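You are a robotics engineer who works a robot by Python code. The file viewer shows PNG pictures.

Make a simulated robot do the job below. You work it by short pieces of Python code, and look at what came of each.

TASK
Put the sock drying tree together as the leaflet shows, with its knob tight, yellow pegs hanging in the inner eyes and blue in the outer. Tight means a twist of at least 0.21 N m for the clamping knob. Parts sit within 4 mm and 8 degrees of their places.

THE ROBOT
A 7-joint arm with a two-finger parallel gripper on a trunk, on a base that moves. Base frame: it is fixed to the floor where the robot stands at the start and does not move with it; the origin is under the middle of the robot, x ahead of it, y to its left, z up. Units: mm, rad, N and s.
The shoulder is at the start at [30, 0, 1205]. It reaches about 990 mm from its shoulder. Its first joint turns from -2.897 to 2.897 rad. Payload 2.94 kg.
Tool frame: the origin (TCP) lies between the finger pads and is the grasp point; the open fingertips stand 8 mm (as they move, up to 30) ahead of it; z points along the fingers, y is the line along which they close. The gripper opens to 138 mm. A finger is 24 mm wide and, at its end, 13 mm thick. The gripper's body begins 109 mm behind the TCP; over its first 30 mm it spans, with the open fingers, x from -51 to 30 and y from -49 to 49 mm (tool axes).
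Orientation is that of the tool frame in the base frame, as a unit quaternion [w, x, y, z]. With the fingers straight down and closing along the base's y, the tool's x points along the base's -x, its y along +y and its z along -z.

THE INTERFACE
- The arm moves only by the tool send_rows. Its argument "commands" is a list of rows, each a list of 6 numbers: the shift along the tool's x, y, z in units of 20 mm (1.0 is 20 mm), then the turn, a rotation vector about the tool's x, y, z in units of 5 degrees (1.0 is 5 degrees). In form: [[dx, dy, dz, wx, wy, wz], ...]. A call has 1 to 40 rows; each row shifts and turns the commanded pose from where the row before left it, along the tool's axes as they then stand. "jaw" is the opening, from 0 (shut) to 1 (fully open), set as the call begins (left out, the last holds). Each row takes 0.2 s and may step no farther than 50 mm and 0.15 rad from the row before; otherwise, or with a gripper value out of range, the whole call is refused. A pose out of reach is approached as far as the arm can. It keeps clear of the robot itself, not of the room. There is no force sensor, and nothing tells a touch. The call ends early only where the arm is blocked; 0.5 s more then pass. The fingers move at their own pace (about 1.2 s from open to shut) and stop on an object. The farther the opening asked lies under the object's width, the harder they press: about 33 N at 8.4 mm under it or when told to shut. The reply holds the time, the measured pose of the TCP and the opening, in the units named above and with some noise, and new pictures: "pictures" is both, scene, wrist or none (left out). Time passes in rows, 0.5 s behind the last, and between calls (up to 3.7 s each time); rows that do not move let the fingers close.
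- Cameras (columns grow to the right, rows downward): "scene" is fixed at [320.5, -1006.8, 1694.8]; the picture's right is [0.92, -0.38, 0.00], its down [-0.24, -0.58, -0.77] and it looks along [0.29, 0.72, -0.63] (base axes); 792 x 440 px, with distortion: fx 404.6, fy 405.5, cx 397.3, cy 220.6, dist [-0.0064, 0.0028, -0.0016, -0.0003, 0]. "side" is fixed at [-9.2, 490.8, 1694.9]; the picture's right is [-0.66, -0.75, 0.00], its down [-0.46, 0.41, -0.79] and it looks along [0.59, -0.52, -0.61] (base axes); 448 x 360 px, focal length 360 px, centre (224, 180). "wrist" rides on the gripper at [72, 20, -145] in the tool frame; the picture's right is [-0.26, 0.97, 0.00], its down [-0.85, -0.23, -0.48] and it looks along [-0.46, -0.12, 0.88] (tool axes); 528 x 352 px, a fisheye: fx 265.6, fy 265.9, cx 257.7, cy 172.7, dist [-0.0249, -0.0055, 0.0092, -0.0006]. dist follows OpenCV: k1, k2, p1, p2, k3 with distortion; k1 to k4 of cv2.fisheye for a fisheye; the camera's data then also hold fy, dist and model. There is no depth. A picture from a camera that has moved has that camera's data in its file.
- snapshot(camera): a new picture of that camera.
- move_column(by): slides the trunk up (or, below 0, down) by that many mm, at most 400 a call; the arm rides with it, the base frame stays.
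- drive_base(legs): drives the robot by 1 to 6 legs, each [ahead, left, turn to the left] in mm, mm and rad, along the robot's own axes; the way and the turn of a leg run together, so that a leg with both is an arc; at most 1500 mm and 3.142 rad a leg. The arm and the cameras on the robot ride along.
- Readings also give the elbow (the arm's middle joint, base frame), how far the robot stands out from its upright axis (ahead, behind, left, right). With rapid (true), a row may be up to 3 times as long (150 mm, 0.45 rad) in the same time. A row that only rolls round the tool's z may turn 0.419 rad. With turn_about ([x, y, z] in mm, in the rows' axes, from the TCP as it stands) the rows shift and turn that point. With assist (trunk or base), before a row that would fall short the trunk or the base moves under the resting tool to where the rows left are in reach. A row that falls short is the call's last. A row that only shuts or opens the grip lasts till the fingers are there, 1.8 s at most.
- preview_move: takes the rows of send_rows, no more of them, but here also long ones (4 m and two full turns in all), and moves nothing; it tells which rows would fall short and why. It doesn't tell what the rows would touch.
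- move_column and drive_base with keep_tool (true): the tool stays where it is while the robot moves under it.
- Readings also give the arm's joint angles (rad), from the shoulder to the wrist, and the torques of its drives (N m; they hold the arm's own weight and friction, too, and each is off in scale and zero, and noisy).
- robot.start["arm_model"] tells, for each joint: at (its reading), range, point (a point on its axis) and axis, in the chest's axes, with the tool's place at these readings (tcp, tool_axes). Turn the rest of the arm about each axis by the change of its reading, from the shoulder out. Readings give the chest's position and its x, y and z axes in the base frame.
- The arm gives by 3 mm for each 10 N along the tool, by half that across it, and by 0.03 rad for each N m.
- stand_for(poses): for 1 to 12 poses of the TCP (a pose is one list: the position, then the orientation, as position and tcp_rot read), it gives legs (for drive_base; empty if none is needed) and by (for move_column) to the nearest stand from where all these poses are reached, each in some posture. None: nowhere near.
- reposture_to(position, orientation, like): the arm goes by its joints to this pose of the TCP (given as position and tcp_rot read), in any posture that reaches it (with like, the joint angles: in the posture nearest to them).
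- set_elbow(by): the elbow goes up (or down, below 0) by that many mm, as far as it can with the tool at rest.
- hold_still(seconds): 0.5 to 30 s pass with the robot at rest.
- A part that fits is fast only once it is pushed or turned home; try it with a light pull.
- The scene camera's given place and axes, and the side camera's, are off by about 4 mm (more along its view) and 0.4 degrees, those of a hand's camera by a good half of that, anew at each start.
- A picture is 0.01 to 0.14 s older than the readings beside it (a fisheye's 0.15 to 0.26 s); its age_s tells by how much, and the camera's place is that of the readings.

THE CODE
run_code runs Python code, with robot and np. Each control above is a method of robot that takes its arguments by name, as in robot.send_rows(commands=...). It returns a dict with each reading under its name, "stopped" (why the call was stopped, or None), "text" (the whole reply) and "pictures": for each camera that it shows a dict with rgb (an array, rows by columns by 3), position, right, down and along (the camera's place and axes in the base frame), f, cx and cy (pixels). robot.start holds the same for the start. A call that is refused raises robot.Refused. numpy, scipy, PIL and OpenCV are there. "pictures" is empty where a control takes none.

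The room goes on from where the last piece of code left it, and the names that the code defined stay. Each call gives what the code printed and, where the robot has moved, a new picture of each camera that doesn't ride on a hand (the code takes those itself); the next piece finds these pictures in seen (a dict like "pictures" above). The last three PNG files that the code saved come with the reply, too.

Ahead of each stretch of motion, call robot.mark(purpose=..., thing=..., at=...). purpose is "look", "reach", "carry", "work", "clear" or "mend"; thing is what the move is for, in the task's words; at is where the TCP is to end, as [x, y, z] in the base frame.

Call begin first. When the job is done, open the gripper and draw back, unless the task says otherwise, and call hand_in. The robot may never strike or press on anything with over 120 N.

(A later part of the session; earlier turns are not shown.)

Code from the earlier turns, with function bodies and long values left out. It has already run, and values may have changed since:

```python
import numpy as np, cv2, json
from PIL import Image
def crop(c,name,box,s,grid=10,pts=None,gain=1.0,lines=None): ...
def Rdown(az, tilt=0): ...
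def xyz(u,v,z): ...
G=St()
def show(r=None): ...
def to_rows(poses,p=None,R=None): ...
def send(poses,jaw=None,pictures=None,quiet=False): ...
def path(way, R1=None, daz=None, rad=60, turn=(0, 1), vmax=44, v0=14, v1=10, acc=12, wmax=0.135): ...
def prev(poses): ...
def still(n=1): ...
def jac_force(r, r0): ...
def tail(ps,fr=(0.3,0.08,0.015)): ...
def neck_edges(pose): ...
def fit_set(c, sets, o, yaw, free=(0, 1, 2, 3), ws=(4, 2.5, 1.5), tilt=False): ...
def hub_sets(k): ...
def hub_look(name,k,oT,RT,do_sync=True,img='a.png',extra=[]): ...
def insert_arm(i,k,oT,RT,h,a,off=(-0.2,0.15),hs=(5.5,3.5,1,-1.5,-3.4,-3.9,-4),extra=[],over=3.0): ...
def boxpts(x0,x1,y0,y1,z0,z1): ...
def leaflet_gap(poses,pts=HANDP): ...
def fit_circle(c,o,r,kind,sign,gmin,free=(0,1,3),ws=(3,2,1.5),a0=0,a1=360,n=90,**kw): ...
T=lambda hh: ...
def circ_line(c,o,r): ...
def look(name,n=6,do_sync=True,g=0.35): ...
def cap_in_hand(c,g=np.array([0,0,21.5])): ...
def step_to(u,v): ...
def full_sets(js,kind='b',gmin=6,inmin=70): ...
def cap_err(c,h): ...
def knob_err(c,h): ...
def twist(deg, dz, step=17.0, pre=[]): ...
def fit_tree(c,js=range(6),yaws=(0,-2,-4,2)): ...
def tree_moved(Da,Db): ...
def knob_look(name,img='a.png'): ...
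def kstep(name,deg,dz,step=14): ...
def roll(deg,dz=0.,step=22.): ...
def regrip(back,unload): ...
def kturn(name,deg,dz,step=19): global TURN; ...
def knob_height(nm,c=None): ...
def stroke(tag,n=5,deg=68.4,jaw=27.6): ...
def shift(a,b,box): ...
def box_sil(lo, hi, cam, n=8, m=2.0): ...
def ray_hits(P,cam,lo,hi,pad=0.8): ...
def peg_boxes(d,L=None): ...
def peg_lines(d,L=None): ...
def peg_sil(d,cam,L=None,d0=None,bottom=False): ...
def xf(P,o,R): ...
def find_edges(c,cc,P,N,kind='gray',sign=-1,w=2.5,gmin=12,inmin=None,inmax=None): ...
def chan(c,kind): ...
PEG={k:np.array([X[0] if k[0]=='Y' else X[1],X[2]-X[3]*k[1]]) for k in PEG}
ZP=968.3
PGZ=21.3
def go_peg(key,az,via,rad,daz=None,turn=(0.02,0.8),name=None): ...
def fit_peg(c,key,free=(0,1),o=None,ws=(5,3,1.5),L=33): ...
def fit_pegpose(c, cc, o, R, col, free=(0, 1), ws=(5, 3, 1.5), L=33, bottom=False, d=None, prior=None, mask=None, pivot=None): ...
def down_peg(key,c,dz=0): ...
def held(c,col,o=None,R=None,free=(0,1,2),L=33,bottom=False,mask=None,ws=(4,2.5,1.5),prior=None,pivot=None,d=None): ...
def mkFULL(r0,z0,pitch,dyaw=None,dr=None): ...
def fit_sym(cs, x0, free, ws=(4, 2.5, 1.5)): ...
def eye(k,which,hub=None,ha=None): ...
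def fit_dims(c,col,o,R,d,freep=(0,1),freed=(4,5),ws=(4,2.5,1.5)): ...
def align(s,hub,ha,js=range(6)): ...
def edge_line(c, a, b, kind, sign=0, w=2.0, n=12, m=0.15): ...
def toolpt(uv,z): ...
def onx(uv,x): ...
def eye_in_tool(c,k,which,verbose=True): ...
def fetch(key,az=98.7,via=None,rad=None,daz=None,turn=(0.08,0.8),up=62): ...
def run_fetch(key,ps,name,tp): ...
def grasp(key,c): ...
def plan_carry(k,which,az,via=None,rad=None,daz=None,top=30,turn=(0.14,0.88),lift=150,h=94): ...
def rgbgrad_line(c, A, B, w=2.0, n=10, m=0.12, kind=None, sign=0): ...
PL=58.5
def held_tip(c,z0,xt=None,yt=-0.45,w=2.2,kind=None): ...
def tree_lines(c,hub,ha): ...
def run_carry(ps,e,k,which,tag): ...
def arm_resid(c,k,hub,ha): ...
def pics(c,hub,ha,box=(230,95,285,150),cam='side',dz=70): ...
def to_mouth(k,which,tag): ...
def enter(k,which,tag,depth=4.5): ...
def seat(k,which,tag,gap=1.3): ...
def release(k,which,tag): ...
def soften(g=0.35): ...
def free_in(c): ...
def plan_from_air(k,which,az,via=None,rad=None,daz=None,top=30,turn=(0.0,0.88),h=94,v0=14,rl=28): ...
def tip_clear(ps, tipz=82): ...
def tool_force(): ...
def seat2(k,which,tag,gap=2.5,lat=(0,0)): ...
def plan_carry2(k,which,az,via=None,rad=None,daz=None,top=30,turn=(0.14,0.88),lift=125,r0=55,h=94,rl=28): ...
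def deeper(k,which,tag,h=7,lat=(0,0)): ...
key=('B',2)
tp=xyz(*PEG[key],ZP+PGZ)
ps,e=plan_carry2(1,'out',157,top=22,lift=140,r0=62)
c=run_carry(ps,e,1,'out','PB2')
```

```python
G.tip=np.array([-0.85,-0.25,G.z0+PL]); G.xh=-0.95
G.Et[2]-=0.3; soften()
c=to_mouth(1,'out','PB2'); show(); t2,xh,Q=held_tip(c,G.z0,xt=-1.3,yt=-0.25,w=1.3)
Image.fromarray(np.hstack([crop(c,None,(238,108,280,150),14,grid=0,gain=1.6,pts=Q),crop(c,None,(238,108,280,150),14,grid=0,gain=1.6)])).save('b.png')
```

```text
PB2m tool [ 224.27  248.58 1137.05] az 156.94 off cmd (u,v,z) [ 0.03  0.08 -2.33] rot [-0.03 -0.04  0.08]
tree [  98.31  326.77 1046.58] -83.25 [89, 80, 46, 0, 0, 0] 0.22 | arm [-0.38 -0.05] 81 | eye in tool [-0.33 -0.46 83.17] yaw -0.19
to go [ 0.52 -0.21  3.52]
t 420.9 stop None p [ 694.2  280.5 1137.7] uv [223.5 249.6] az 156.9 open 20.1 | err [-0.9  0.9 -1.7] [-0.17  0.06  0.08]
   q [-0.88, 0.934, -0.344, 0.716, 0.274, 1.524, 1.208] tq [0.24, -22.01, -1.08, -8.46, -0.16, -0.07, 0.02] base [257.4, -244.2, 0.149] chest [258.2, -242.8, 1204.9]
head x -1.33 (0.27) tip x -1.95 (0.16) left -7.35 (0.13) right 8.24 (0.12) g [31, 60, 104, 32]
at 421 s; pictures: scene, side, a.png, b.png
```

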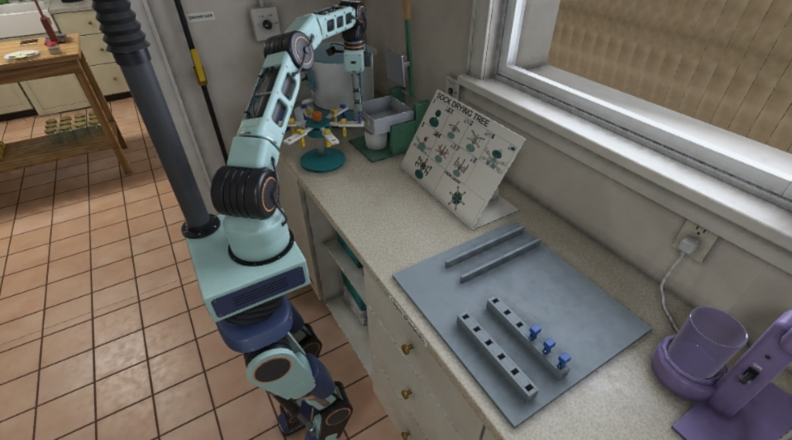

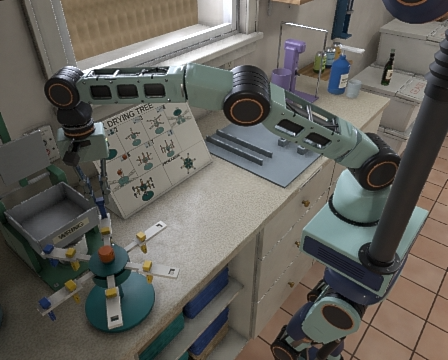

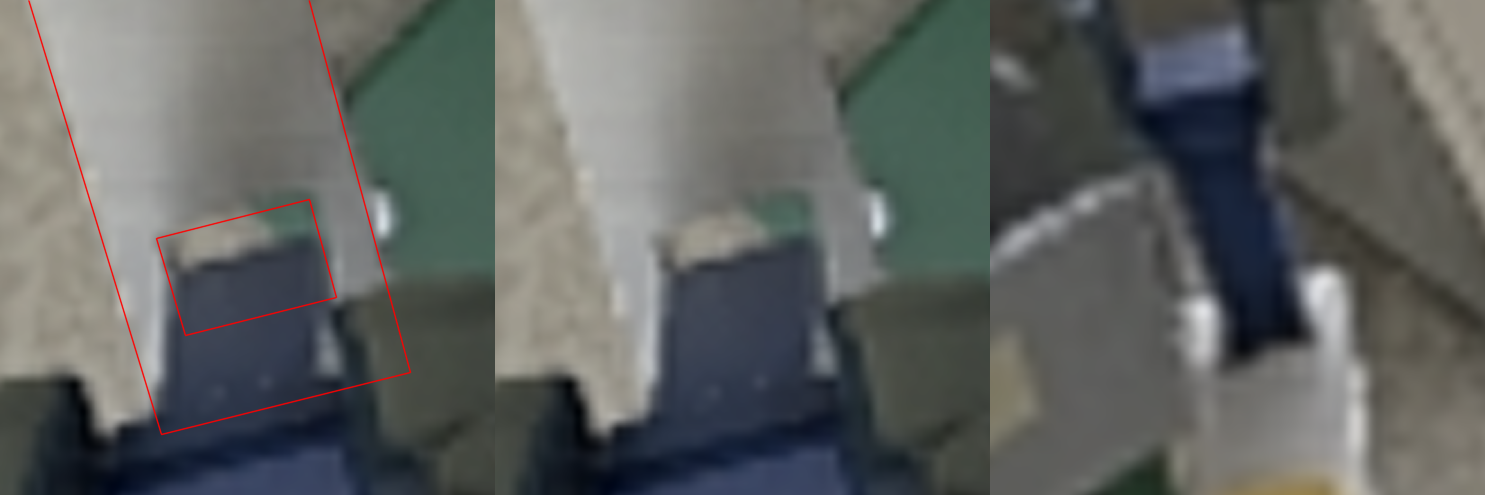

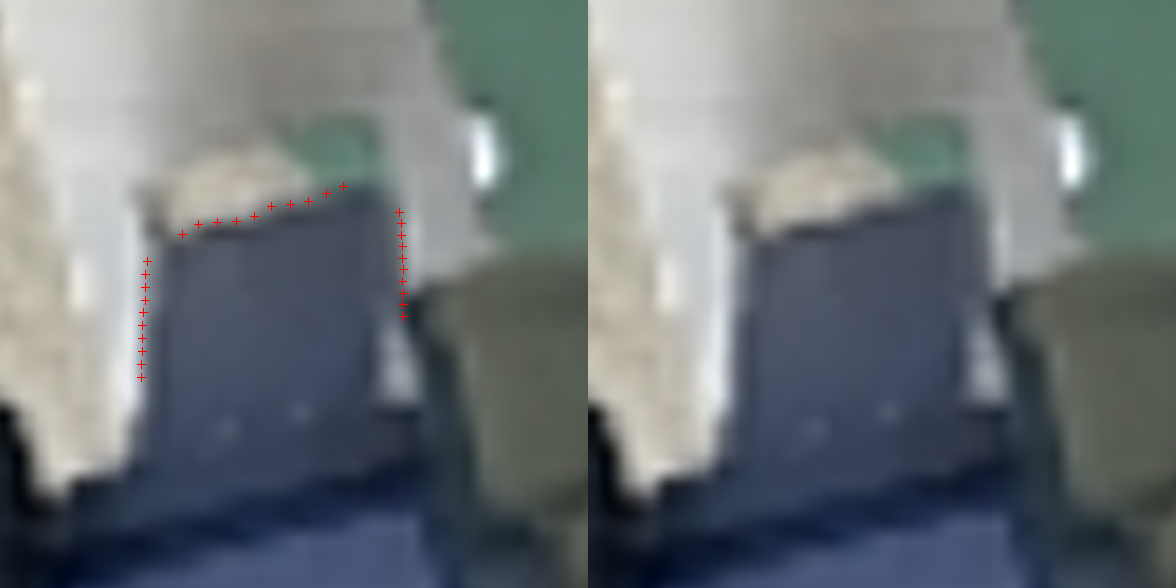

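```python
G.tip=np.array([-1.5,-0.25,G.z0+PL]); G.Et[0]+=0.3; G.Et[2]-=0.3
c=enter(1,'out','PB2',depth=4.5); print(tool_force())
```

```text
PB2n tool [ 222.79  249.8  1130.73] az 156.95 off cmd (u,v,z) [-0.65  0.8  -0.93] rot [0.04 0.02 0.1 ]
tree [  98.01  327.38 1047.49] -83.25 [90, 82, 46, 0, 0, 0] 0.20 | arm [-0.23 -0.04] 84 | eye in tool [-1.94 -0.38 75.93] yaw -0.20
F [-0.8 -0.   1.6] to go [-0.44 -0.13 -3.72] head shift (array([0.09, 0.05], dtype=float32), 0.994)
[ 0.3 -0.3 -1.7]
at 422 s; pictures: scene, side, a.png
```

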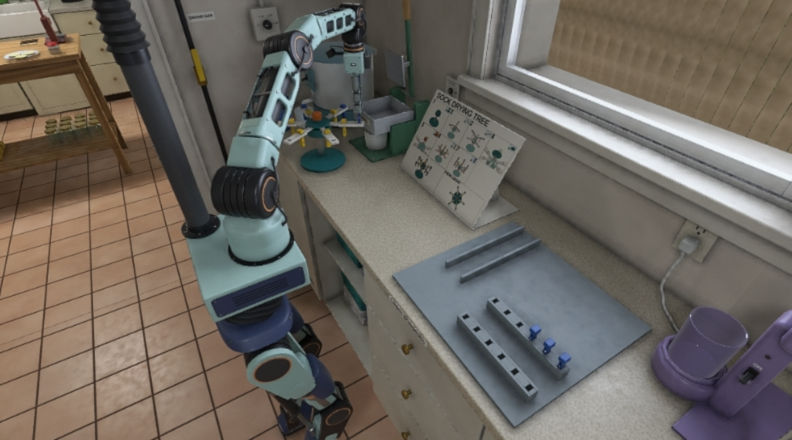

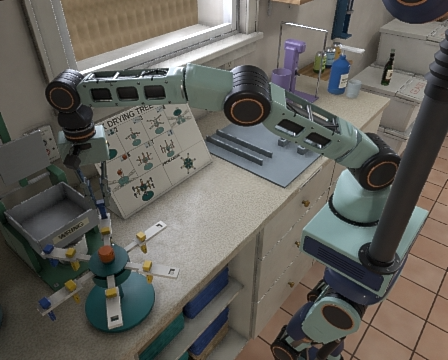

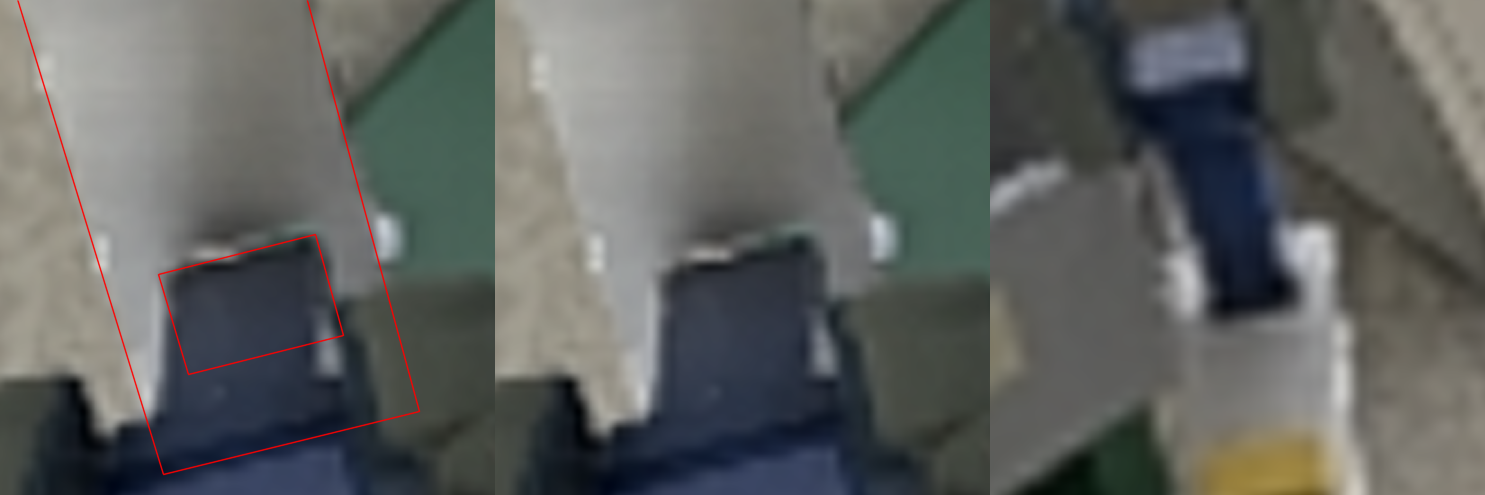

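```python
c,ok,Ft=deeper(1,'out','PB2',h=6,lat=(-0.1,0))
if ok:
    d=G.Et-np.array([-1.0,-0.4,0]); c=seat2(1,'out','PB2',lat=d[:2]*0.5+Ft[:2]*0.25,gap=2.2)
```

```text
PB2o tool [ 223.16  249.4  1124.62] az 157.03 off cmd (u,v,z) [-0.37  0.44 -1.04] rot [0.03 0.04 0.18]
tree [  98.27  326.97 1046.86] -83.17 [89, 78, 46, 0, 0, 0] 0.26 | arm [-0.47 -0.03] 81 | eye in tool [-1.62 -0.2  70.46] yaw -0.20
F [ 0.3 -0.4  0.1] tool [-0.2 -0.3 -0.2] to go [-0.12  0.05 -9.2 ] (array([0.05, 0.03], dtype=float32), 0.996)
[-0.36  0.03 36.48]
PB2p tool [ 222.53  248.85 1088.16] az 156.99 off cmd (u,v,z) [-1.34  0.03 -1.02] rot [-0.04 -0.04  0.13]
tree [  97.93  326.68 1047.71] -83.28 [104, 61, 33, 0, 0, 0] 0.24 | arm [-0.07 -0.1 ] 61 | eye in tool [-2.03 -0.1  33.15] yaw -0.27
F [0.  0.1 0. ] tool [-0.1 -0.3 -0. ] gap 2.00 by height 0.87
at 424 s; pictures: scene, side, a.png
```

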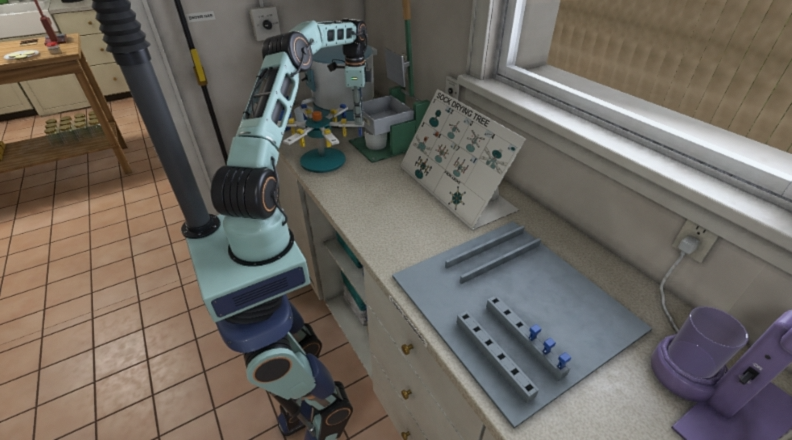

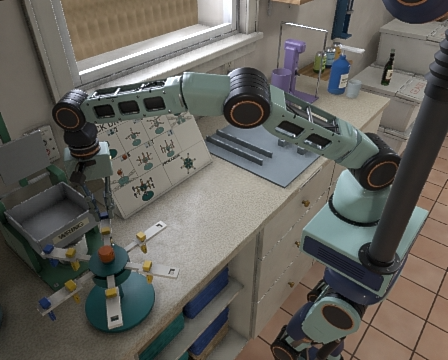

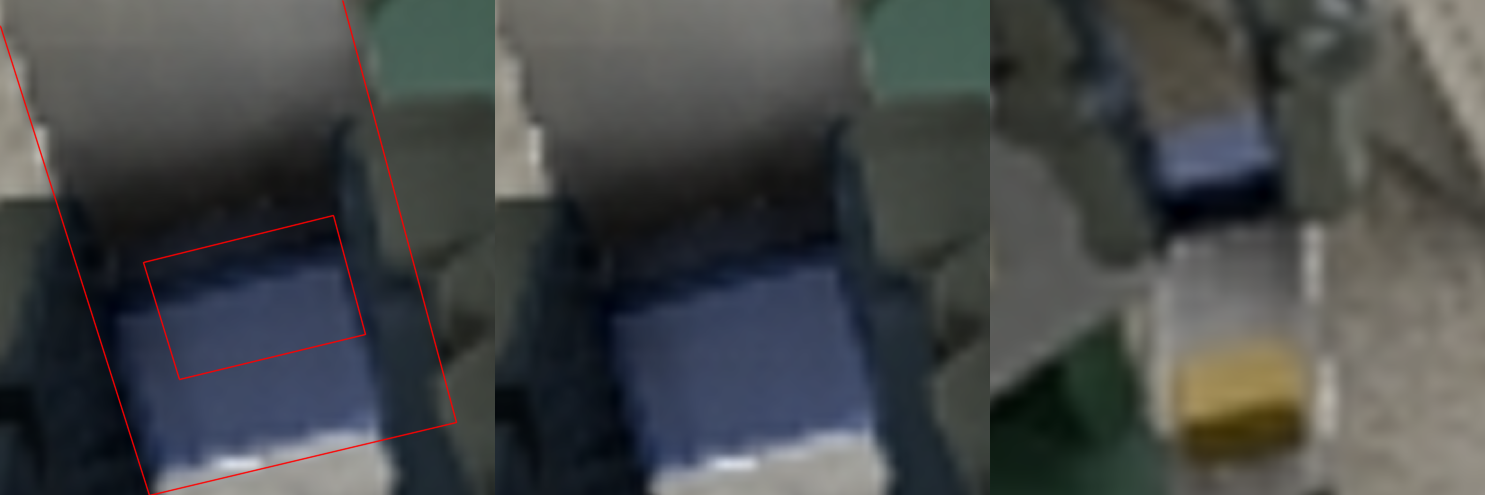

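```python
c=release(1,'out','PB2'); G.placed.append((1,'out'))
for i in range(3,6): PEG[('B',i)]=(179.8,-541.0-40.1*i)
ps,name,tp=fetch(('B',3)); prev(ps)
assert 'every row' in robot.preview_move(commands=to_rows(ps))['text'] and leaflet_gap(ps)>100
c=run_fetch(('B',3),ps,name,tp); print(G.last['elbow'])
```

```text
PB2r tool [ 222.55  248.86 1088.16] az 156.99 off cmd (u,v,z) [-1.33  0.04 -1.02] rot [-0.04 -0.04  0.14]
tree [  98.    326.67 1048.29] -83.30 [105, 70, 35, 0, 0, 0] 0.24 | arm [-0.53 -0.05] 73 | eye in tool [-1.65 -0.1  32.58] yaw -0.29
opening 35.9
28 leaflet gap 160.0
preview: every row is in reach
t 430.6 stop None p [ 789.4 -625.9 1018.9] uv [ 180.5 -660.8] az 98.4 open 35.9 | err [0.6 0.6 1.3] [-0.   -0.   -0.26]
   q [0.487, 0.979, -0.648, 1.105, 0.56, 1.22, 0.473] tq [0.42, -20.33, -3.11, -7.31, -0.07, -0.17, 0.05] base [257.4, -244.3, 0.149] chest [258.2, -242.9, 1205.1]
PB3h tool [ 180.77 -661.64 1018.99] az 98.53 off cmd (u,v,z) [ 0.97 -0.34  1.39] rot [-0.16 -0.09 -0.17]
peg [ 179.54 -662.75  968.3 ] 37 0.2
[579.1, -361.8, 1380.9]
at 431 s; pictures: scene, side, b.png, a.png
```

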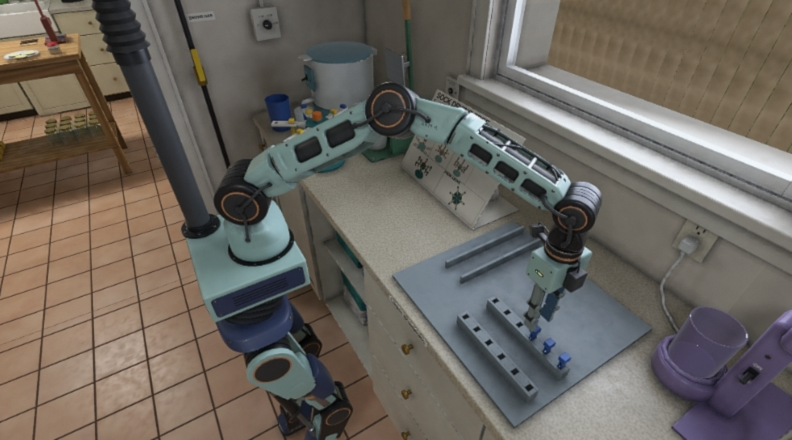

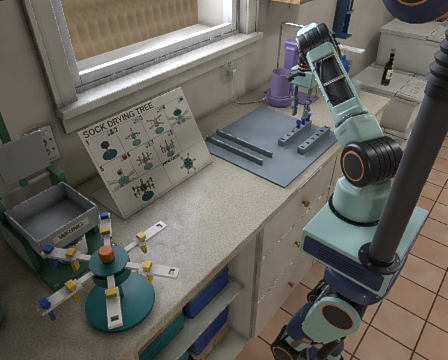

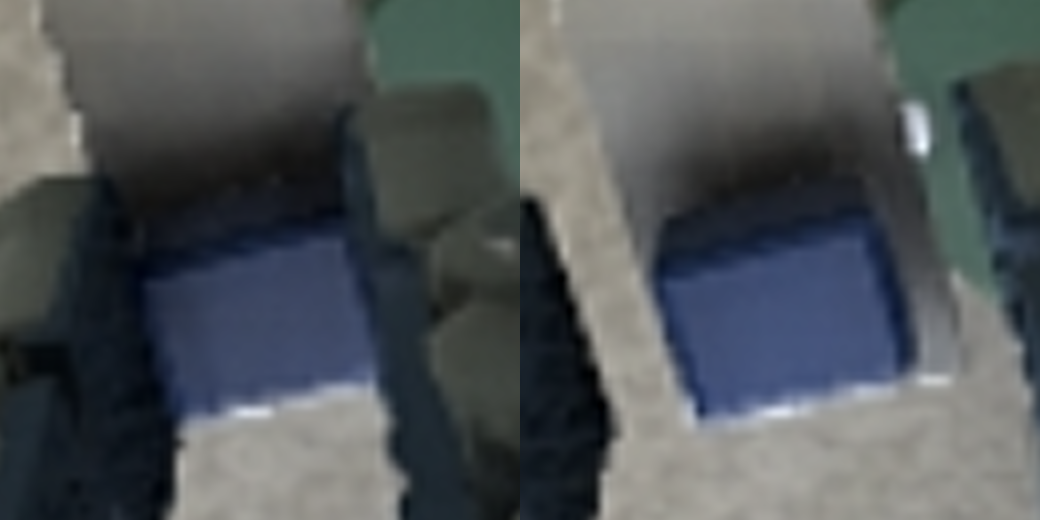

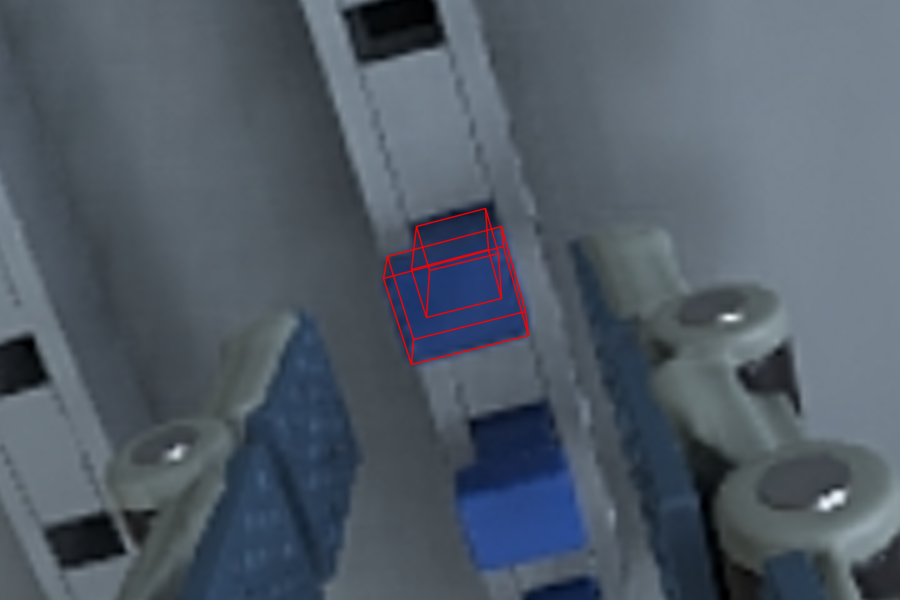

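```python
c=grasp(('B',3),c)
ps,e=plan_carry2(4,'out',157,top=28,lift=140,r0=62)
assert 'every row' in robot.preview_move(commands=to_rows(ps))['text'] and leaflet_gap(ps)>100 and min(tip_clear(ps).values())>15
c=run_carry(ps,e,4,'out','PB3'); print(G.last['elbow'])
```

```text
peg [ 179.54 -662.75  968.3 ] 37 0.2
t 432.0 stop None p [ 787.5 -627.9  991. ] uv [ 178.3 -662.5] az 98.4 open 35.9 | err [-1.3  0.   1.1] [-0.   -0.   -0.26]
   q [0.48, 1.019, -0.658, 1.129, 0.599, 1.173, 0.449] tq [0.39, -20.53, -3.3, -6.7, -0.07, -0.18, -0.03] base [257.4, -244.2, 0.149] chest [258.2, -242.9, 1205.2]
PB3d tool [ 178.78 -662.27  990.55] az 98.44 off cmd (u,v,z) [-0.86  0.48  0.65] rot [ 0.03 -0.11 -0.26]
head in tool [-0.71 -0.01 22.18] 37 0.22 z [22.2 22.7 21.6]
trim [0. 0. 0.]
t 433.2 stop None p [ 787.4 -628.   990.9] uv [ 178.2 -662.6] az 98.4 open 20.0 | err [-1.4 -0.1  1. ] [-0.   -0.   -0.26]
   q [0.48, 1.019, -0.658, 1.129, 0.599, 1.173, 0.449] tq [0.24, -20.8, -3.44, -6.96, -0.08, -0.03, 0.0] base [257.4, -244.2, 0.149] chest [258.2, -242.9, 1205.2]
PB3g tool [ 178.77 -662.27  990.45] az 98.43 off cmd (u,v,z) [-0.87  0.48  0.55] rot [ 0.03 -0.1  -0.27]
z0 22.26 [22.2 22.6]
35 leaflet gap 256.6 az 157.0 {'knob': np.float64(85.5), 'cap': np.float64(50.7), 'pegs': np.float64(22.7)}
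preview: every row is in reach
[[180.0, -663.0, 1000.0], [180.0, -663.0, 1017.0], [180.0, -663.0, 1043.0], [180.0, -662.0, 1076.0], [177.0, -649.0, 1113.0], [170.0, -612.0, 1132.0], [161.0, -569.0, 1134.0]]
t 440.3 stop None p [ 420.2  396.1 1150.2] uv [-29.8 405.3] az 156.9 open 20.0 | err [-1.4 -0.8 -0.6] [ 0.09 -0.14 -0.07]
   q [-1.234, 0.862, -0.045, 0.784, 0.035, 1.492, 1.754] tq [0.52, -21.78, 0.38, -8.64, -0.11, -0.18, -0.06] base [257.4, -244.2, 0.149] chest [258.2, -242.9, 1205.7]
PB3s tool [ -29.94  406.01 1150.93] az 156.76 off cmd (u,v,z) [-1.62  0.19  0.13] rot [ 0.37 -0.13 -0.24]
tree [  98.7   326.3  1048.89] -83.11 [95, 68, 54, 65, 67, 80] 0.20 | arm [-0.09  0.  ] 66 | eye in tool [-2.41 -0.57 94.74] yaw 0.12
head x -0.10 (0.75) tip x -0.89 (1.46) left -7.33 (0.21) right 7.95 (0.60) g [55, 17, 92, 16]
to go [-1.52 -0.14 13.98]
[345.3, 51.1, 1414.1]
at 440 s; pictures: scene, side, a.png, b.png
```

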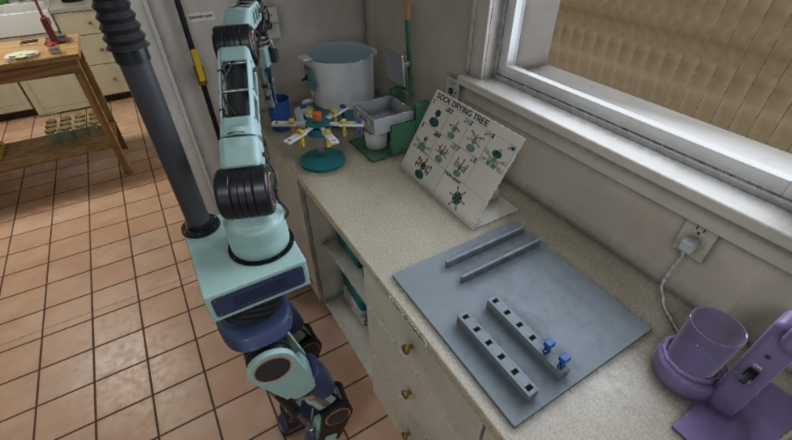

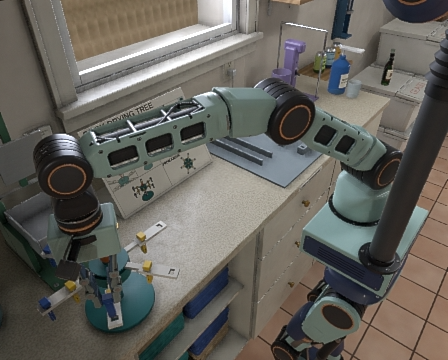

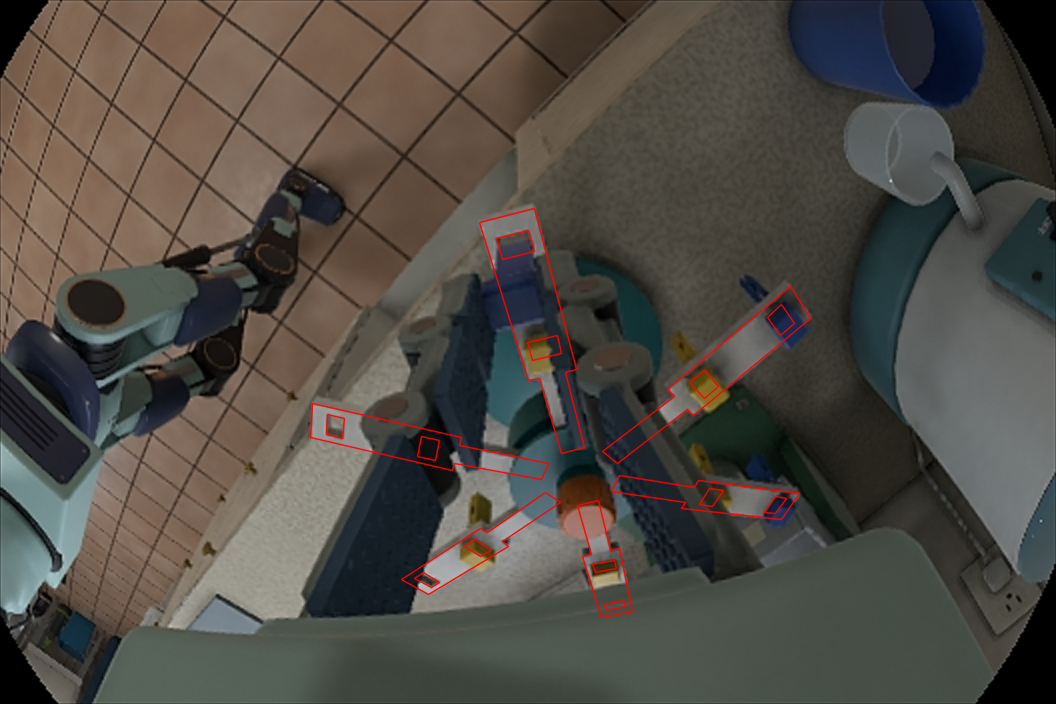

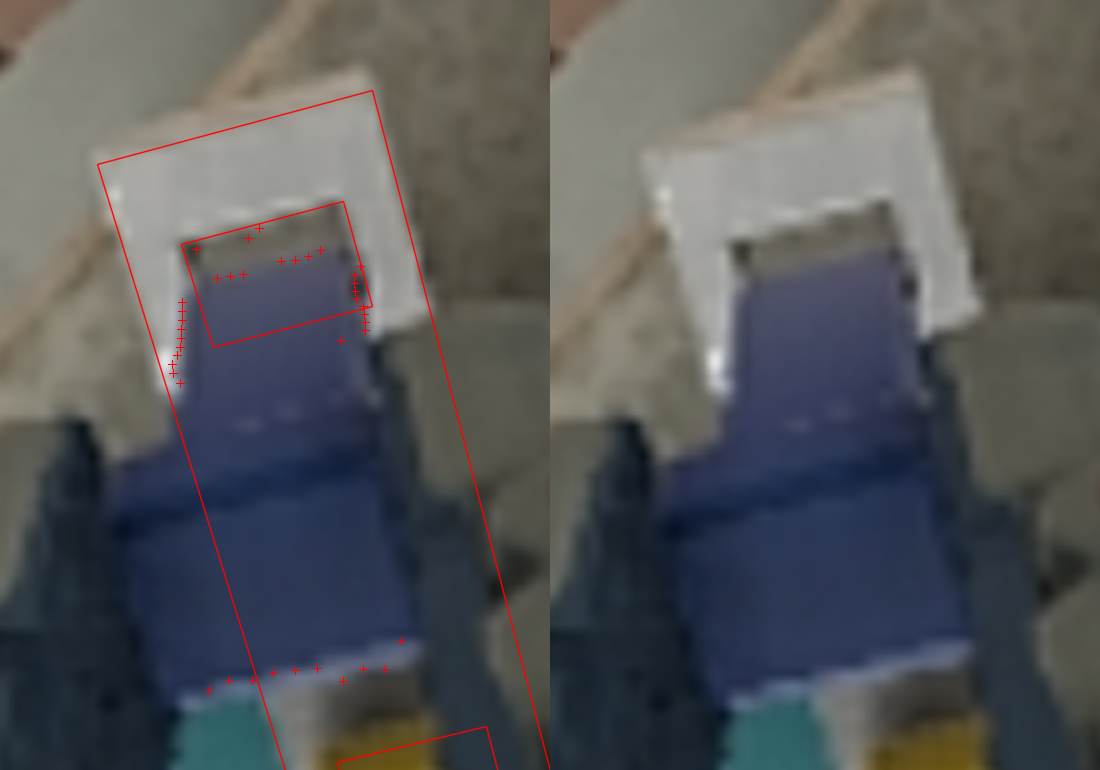

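```python
G.tip=np.array([-0.6,-0.35,G.z0+PL]); G.xh=-0.4
G.Et[2]-=0.3; soften()
c=to_mouth(4,'out','PB3'); show(); t2,xh,Q=held_tip(c,G.z0,xt=-1.0,yt=-0.35,w=1.0)
Image.fromarray(np.hstack([crop(c,None,(238,108,280,150),14,grid=0,gain=1.6,pts=Q),crop(c,None,(238,108,280,150),14,grid=0,gain=1.6)])).save('b.png')
```

```text
PB3m tool [ -27.8   406.26 1139.4 ] az 156.76 off cmd (u,v,z) [ 0.95  1.1  -0.85] rot [ 0.07  0.08 -0.25]
tree [  99.27  326.93 1046.96] -82.99 [96, 53, 51, 59, 66, 80] 0.18 | arm [-0.32 -0.14] 63 | eye in tool [-1.23 -0.86 85.14] yaw 0.26
to go [-0.63 -0.51  4.38]
t 441.2 stop None p [ 421.   395.1 1139.4] uv [-29.2 404.2] az 156.9 open 20.0 | err [-0.3 -1.  -0.9] [-0.04 -0.09 -0.07]
   q [-1.234, 0.86, -0.045, 0.817, 0.035, 1.461, 1.752] tq [0.17, -21.59, 0.29, -8.85, -0.09, 0.0, 0.03] base [257.4, -244.2, 0.149] chest [258.2, -242.8, 1205.7]
head x -0.05 (0.22) tip x -0.85 (0.18) left -7.19 (0.17) right 6.42 (0.83) g [44, 24, 75, 14]
at 441 s; pictures: scene, side, a.png, b.png
```

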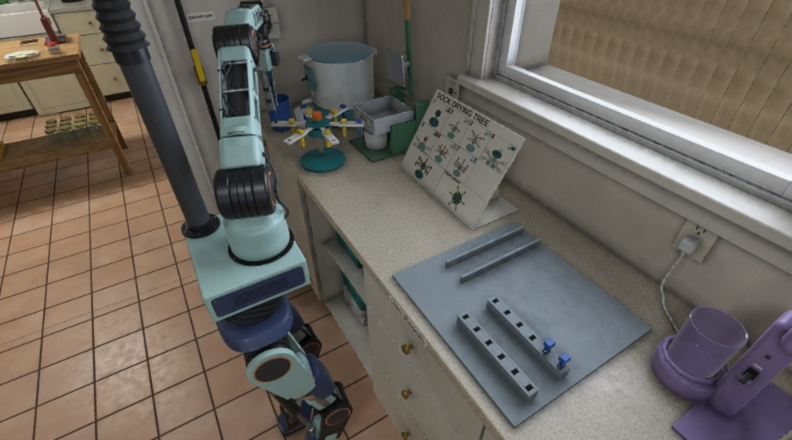

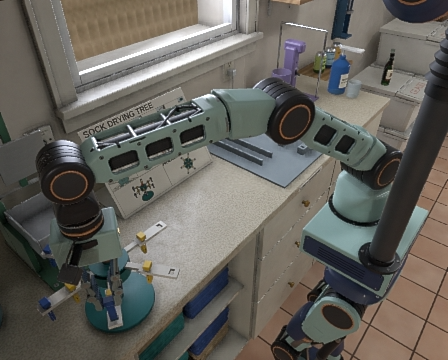

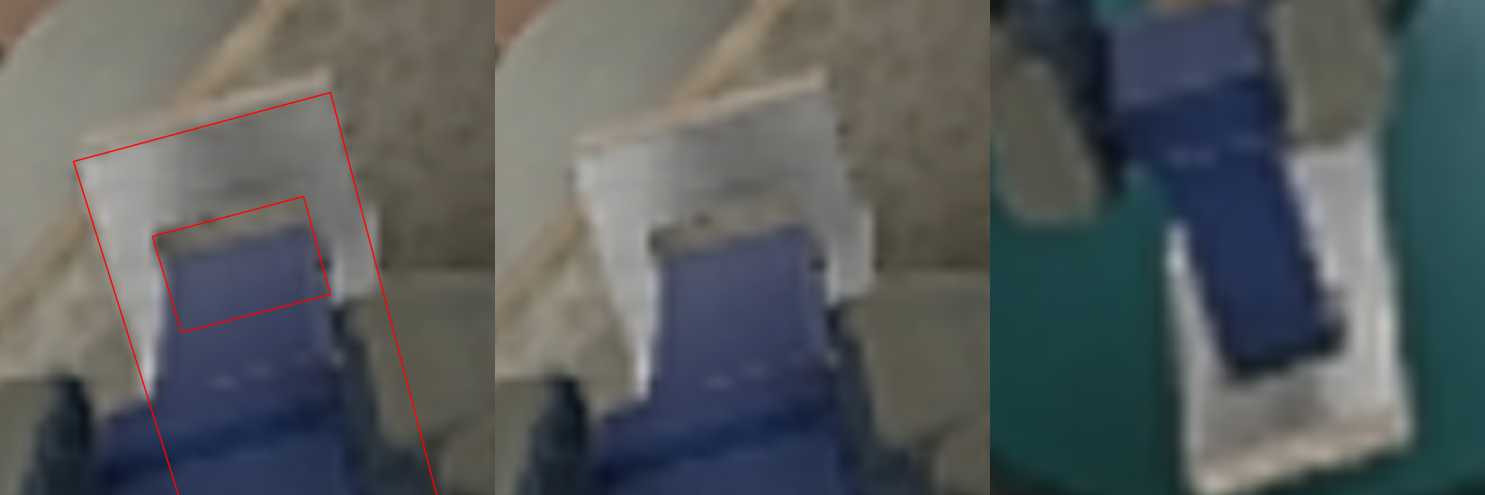

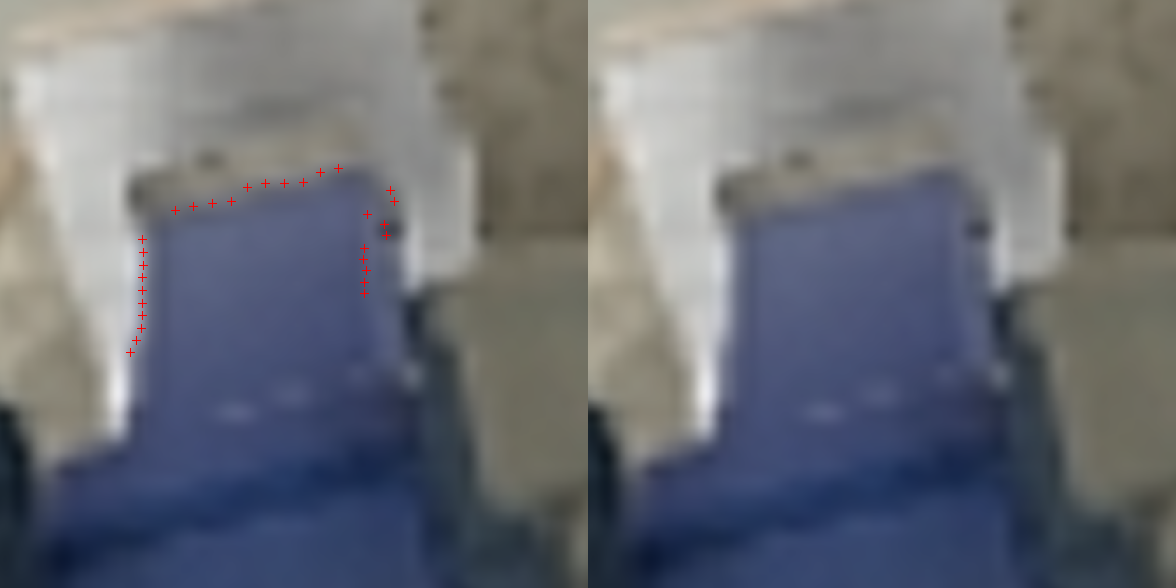

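```python
G.tip=np.array([-0.5,-0.3,G.z0+PL]); G.Et[0]+=0.2; G.Et[2]-=0.6
c=enter(4,'out','PB3',depth=4.5); Ft=tool_force(); print(Ft); d=G.Et-G.tip
if jac_force(G.last,G.r0)[2]<2.5 and np.hypot(*Ft[:2])<2 and d[2]<-3 and np.abs(d[:2]).max()<0.9:
    c,ok,Ft=deeper(4,'out','PB3',h=6,lat=d[:2]*0.4+Ft[:2]*0.25)
    if ok:
        d=G.Et-np.array([0.1,-0.4,0]); c=seat2(4,'out','PB3',lat=d[:2]*0.5+Ft[:2]*0.25,gap=2.2)
```

```text
PB3n tool [ -28.21  405.44 1131.9 ] az 156.78 off cmd (u,v,z) [ 0.44  0.76 -0.08] rot [ 0.23 -0.04 -0.22]
tree [  99.31  326.17 1046.62] -83.08 [103, 51, 54, 63, 67, 81] 0.22 | arm [-0.08  0.01] 70 | eye in tool [-1.26 -0.74 77.98] yaw 0.14
F [-0.4 -0.5  0.7] to go [-0.76 -0.44 -2.78] head shift (array([0.11, 0.1 ], dtype=float32), 0.981)
[-0.  -0.6 -0.7]
at 442 s; pictures: scene, side, a.png
```

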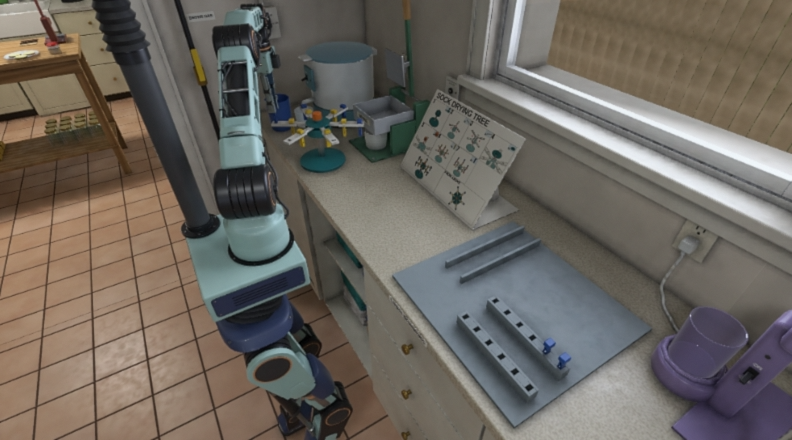

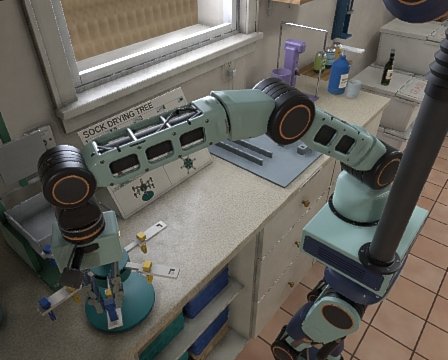

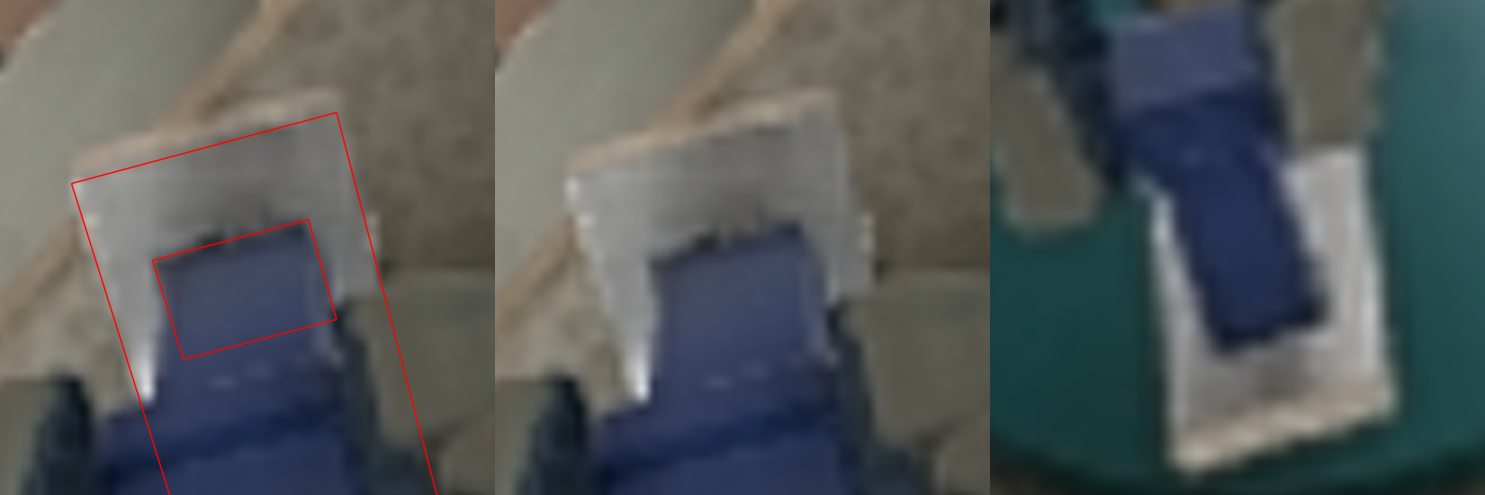

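```python
c,ok,Ft=deeper(4,'out','PB3',h=6,lat=(-0.35,-0.3))
if ok:
    d=G.Et-np.array([0.1,-0.4,0]); c=seat2(4,'out','PB3',lat=d[:2]*0.5+Ft[:2]*0.25,gap=2.2)
```

```text
PB3o tool [ -27.98  404.62 1125.07] az 156.82 off cmd (u,v,z) [ 0.52  0.37 -0.91] rot [ 0.22 -0.   -0.18]
tree [  99.71  326.75 1048.6 ] -83.02 [99, 23, 46, 64, 66, 83] 0.21 | arm [-0.09 -0.01] 65 | eye in tool [-0.71  0.48 69.17] yaw 0.16
F [-0.7 -1.6  1.5] tool [ 0.  -0.  -0.8] to go [ -0.21   0.78 -11.59] (array([0.17, 0.13], dtype=float32), 0.968)
[-0.4   0.44 34.87]
PB3p tool [ -27.04  406.28 1089.84] az 157.28 off cmd (u,v,z) [ 0.85  1.8  -1.26] rot [0.03 0.07 0.28]
tree [  99.5   327.69 1048.78] -82.92 [27, 0, 29, 59, 67, 86] 0.24 | arm [-1.37  0.03] 77 | eye in tool [-1.32 -0.69 33.76] yaw -0.20
F [-0.2 -0.6  1. ] tool [-0.1 -0.6 -1. ] gap 1.50 by height 1.91
at 445 s; pictures: scene, side, a.png
```

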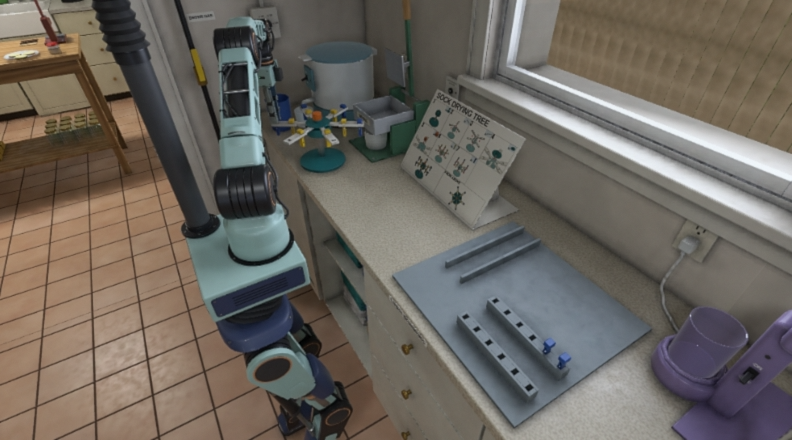

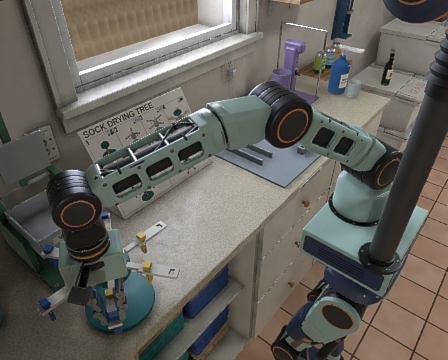

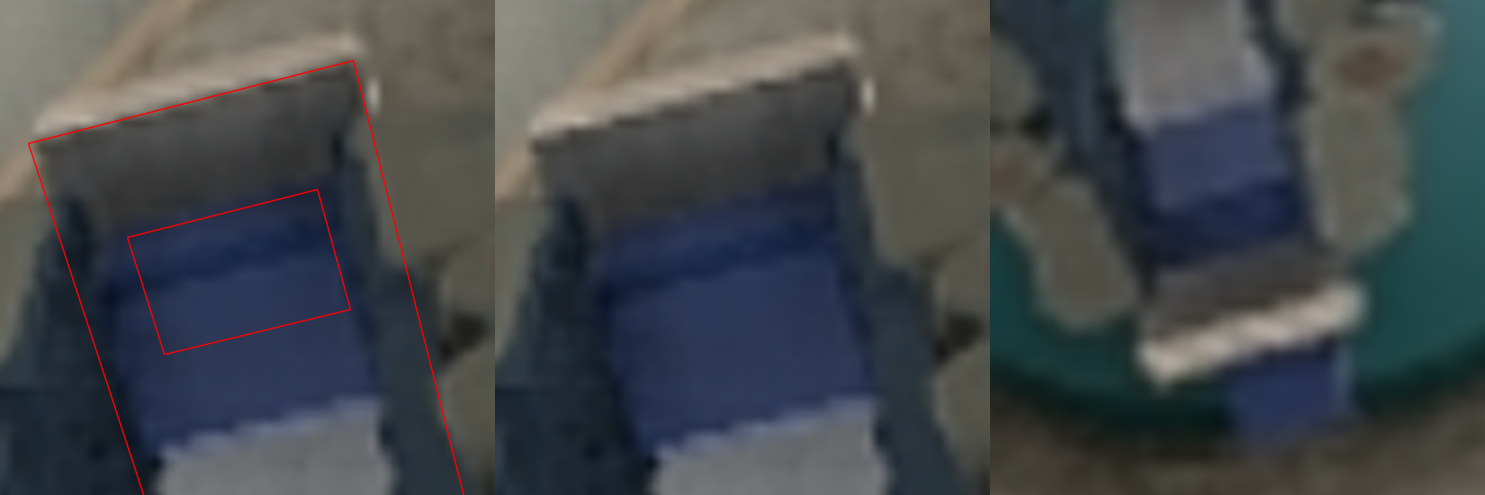

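```python
c=release(4,'out','PB3'); G.placed.append((4,'out'))
for i in range(4,6): PEG[('B',i)]=(179.8,-542.0-40.1*i)
ps,name,tp=fetch(('B',4)); prev(ps)
assert 'every row' in robot.preview_move(commands=to_rows(ps))['text'] and leaflet_gap(ps)>100
c=run_fetch(('B',4),ps,name,tp); print(G.last['elbow'])
```

```text
PB3r tool [ -27.04  406.27 1089.75] az 157.29 off cmd (u,v,z) [ 0.85  1.78 -1.35] rot [0.02 0.07 0.28]
tree [  99.25  327.72 1049.64] -82.96 [31, 1, 25, 44, 87, 87] 0.24 | arm [ 0.03 -0.06] 90 | eye in tool [ 0.33 -0.58 32.81] yaw -0.25
opening 35.9
33 leaflet gap 239.1
preview: every row is in reach
t 452.4 stop None p [ 794.9 -669.5 1019.8] uv [ 179.4 -704.7] az 98.8 open 35.9 | err [-0.1 -2.4  2.2] [-0.17  0.15  0.06]
   q [0.611, 1.072, -0.599, 0.878, 0.532, 1.316, 0.492] tq [0.25, -21.69, -2.73, -7.57, -0.12, -0.03, 0.06] base [257.4, -244.2, 0.149] chest [258.2, -242.8, 1205.1]
PB4h tool [ 179.45 -703.2  1021.5 ] az 98.76 off cmd (u,v,z) [-0.35 -0.8   3.9 ] rot [-0.05  0.19  0.06]
peg [ 178.79 -702.06  968.3 ] 37 0.14
[576.1, -403.5, 1353.2]
at 452 s; pictures: scene, side, b.png, a.png
```

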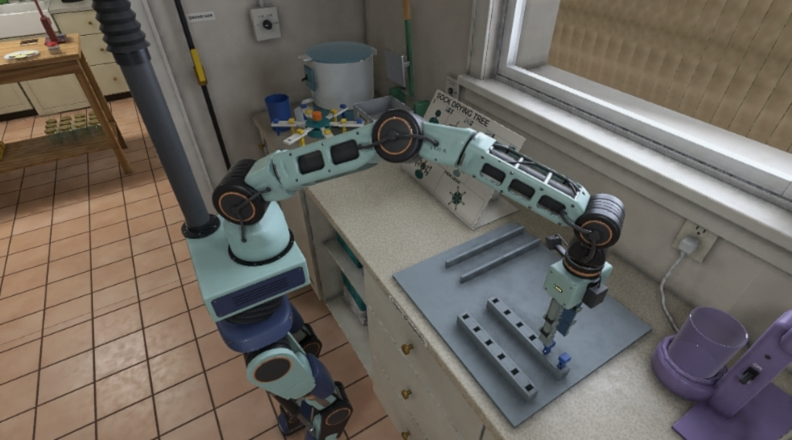

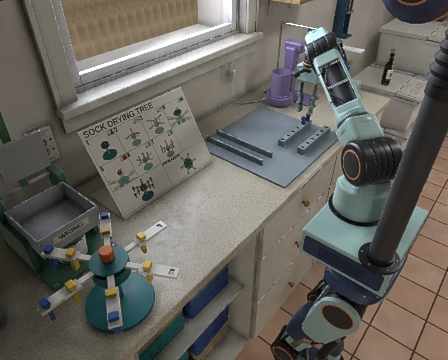

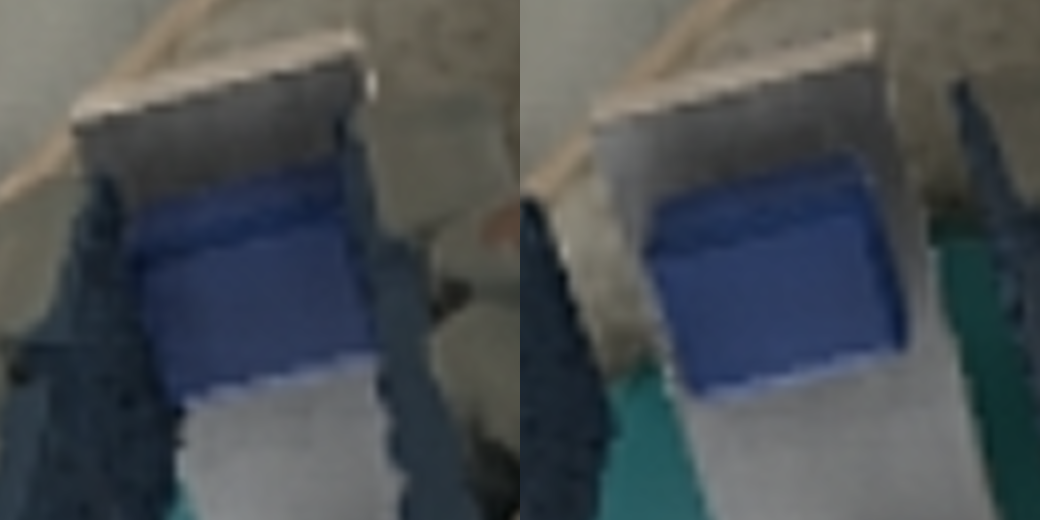

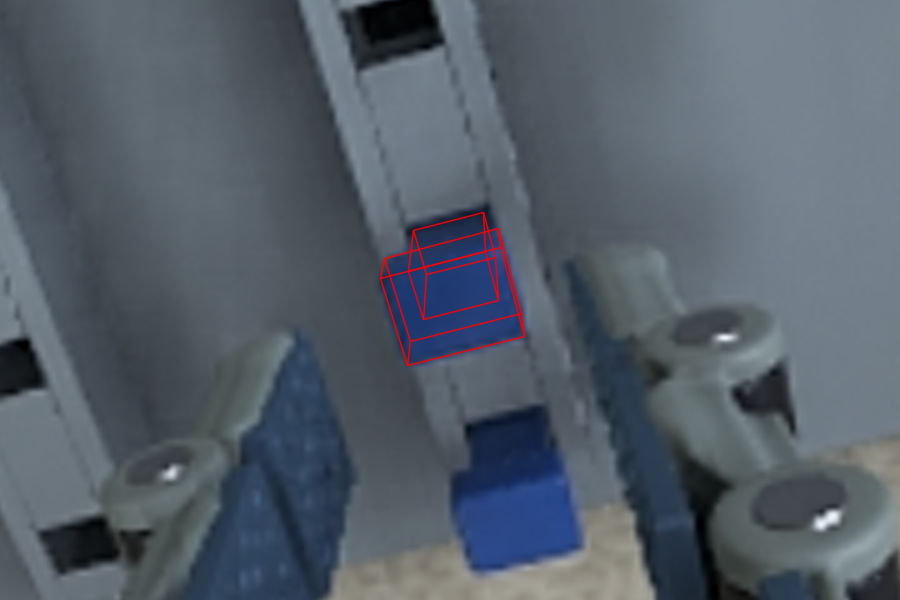

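```python
c=grasp(('B',4),c)
ps,e=plan_carry2(5,'out',217,top=28,lift=130,r0=58)
assert 'every row' in robot.preview_move(commands=to_rows(ps))['text'] and leaflet_gap(ps)>100 and min(tip_clear(ps).values())>15
c=run_carry(ps,e,5,'out','PB4'); print(G.last['elbow'])
```

```text
peg [ 178.79 -702.06  968.3 ] 37 0.14
t 453.7 stop None p [ 795.8 -668.6  989.1] uv [ 180.4 -704. ] az 98.6 open 35.9 | err [ 1.8 -1.7 -0.8] [-0.17  0.15 -0.1 ]
   q [0.592, 1.11, -0.623, 0.915, 0.576, 1.26, 0.469] tq [0.34, -21.84, -2.89, -7.05, -0.11, -0.16, 0.0] base [257.4, -244.2, 0.149] chest [258.2, -242.9, 1205.7]
PB4d tool [ 179.89 -701.73  988.46] az 98.77 off cmd (u,v,z) [ 1.    0.33 -1.44] rot [-0.05 -0.01  0.07]
head in tool [ 0.72 -0.05 20.85] 37 0.14 z [20.2 20.8 21.6]
trim [0. 0. 0.]
t 454.9 stop None p [ 795.8 -668.6  989.1] uv [ 180.4 -704. ] az 98.6 open 19.9 | err [ 1.8 -1.7 -0.8] [-0.17  0.15 -0.1 ]
   q [0.592, 1.11, -0.621, 0.916, 0.576, 1.26, 0.469] tq [0.36, -21.82, -2.86, -7.4, -0.1, -0.04, 0.05] base [257.4, -244.2, 0.149] chest [258.2, -242.9, 1205.7]
PB4g tool [ 179.8  -701.72  988.36] az 98.78 off cmd (u,v,z) [ 0.9   0.35 -1.54] rot [-0.05 -0.01  0.08]
z0 20.68 [20.1 20.8]
32 leaflet gap 270.9 az 217.0 {'knob': np.float64(125.1), 'cap': np.float64(86.1), 'pegs': np.float64(35.2)}
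preview: every row is in reach
[[179.0, -702.0, 1000.0], [179.0, -702.0, 1018.0], [179.0, -702.0, 1044.0], [179.0, -701.0, 1078.0], [174.0, -681.0, 1112.0], [165.0, -640.0, 1124.0], [156.0, -597.0, 1126.0]]
t 463.6 stop None p [ 439.1  247.4 1147.4] uv [-33.7 255.4] az -142.8 open 19.9 | err [-0.7 -1.5 -3.4] [-0.18  0.18  0.2 ]
   q [-0.379, 0.651, 1.114, 1.559, -0.595, 1.312, 1.068] tq [0.27, -13.72, 5.27, -7.59, -0.11, 0.0, 0.04] base [257.4, -244.2, 0.149] chest [258.1, -242.8, 1205.1]
PB4s tool [ -32.25  256.22 1147.05] az -142.82 off cmd (u,v,z) [ 0.49 -0.61 -3.75] rot [-0.1   0.17  0.18]
tree [  98.91  327.77 1048.02] -82.85 [75, 61, 55, 66, 79, 77] 0.29 | arm [-0.06  0.08] 79 | eye in tool [-0.72  0.31 91.72] yaw -0.03
head x 0.28 (0.15) tip x 0.16 (0.16) left -7.03 (0.12) right 6.72 (0.64) g [100, 49, 112, 17]
to go [-0.89  0.44 12.54]
[471.3, -96.4, 1480.9]
at 464 s; pictures: scene, side, a.png, b.png
```

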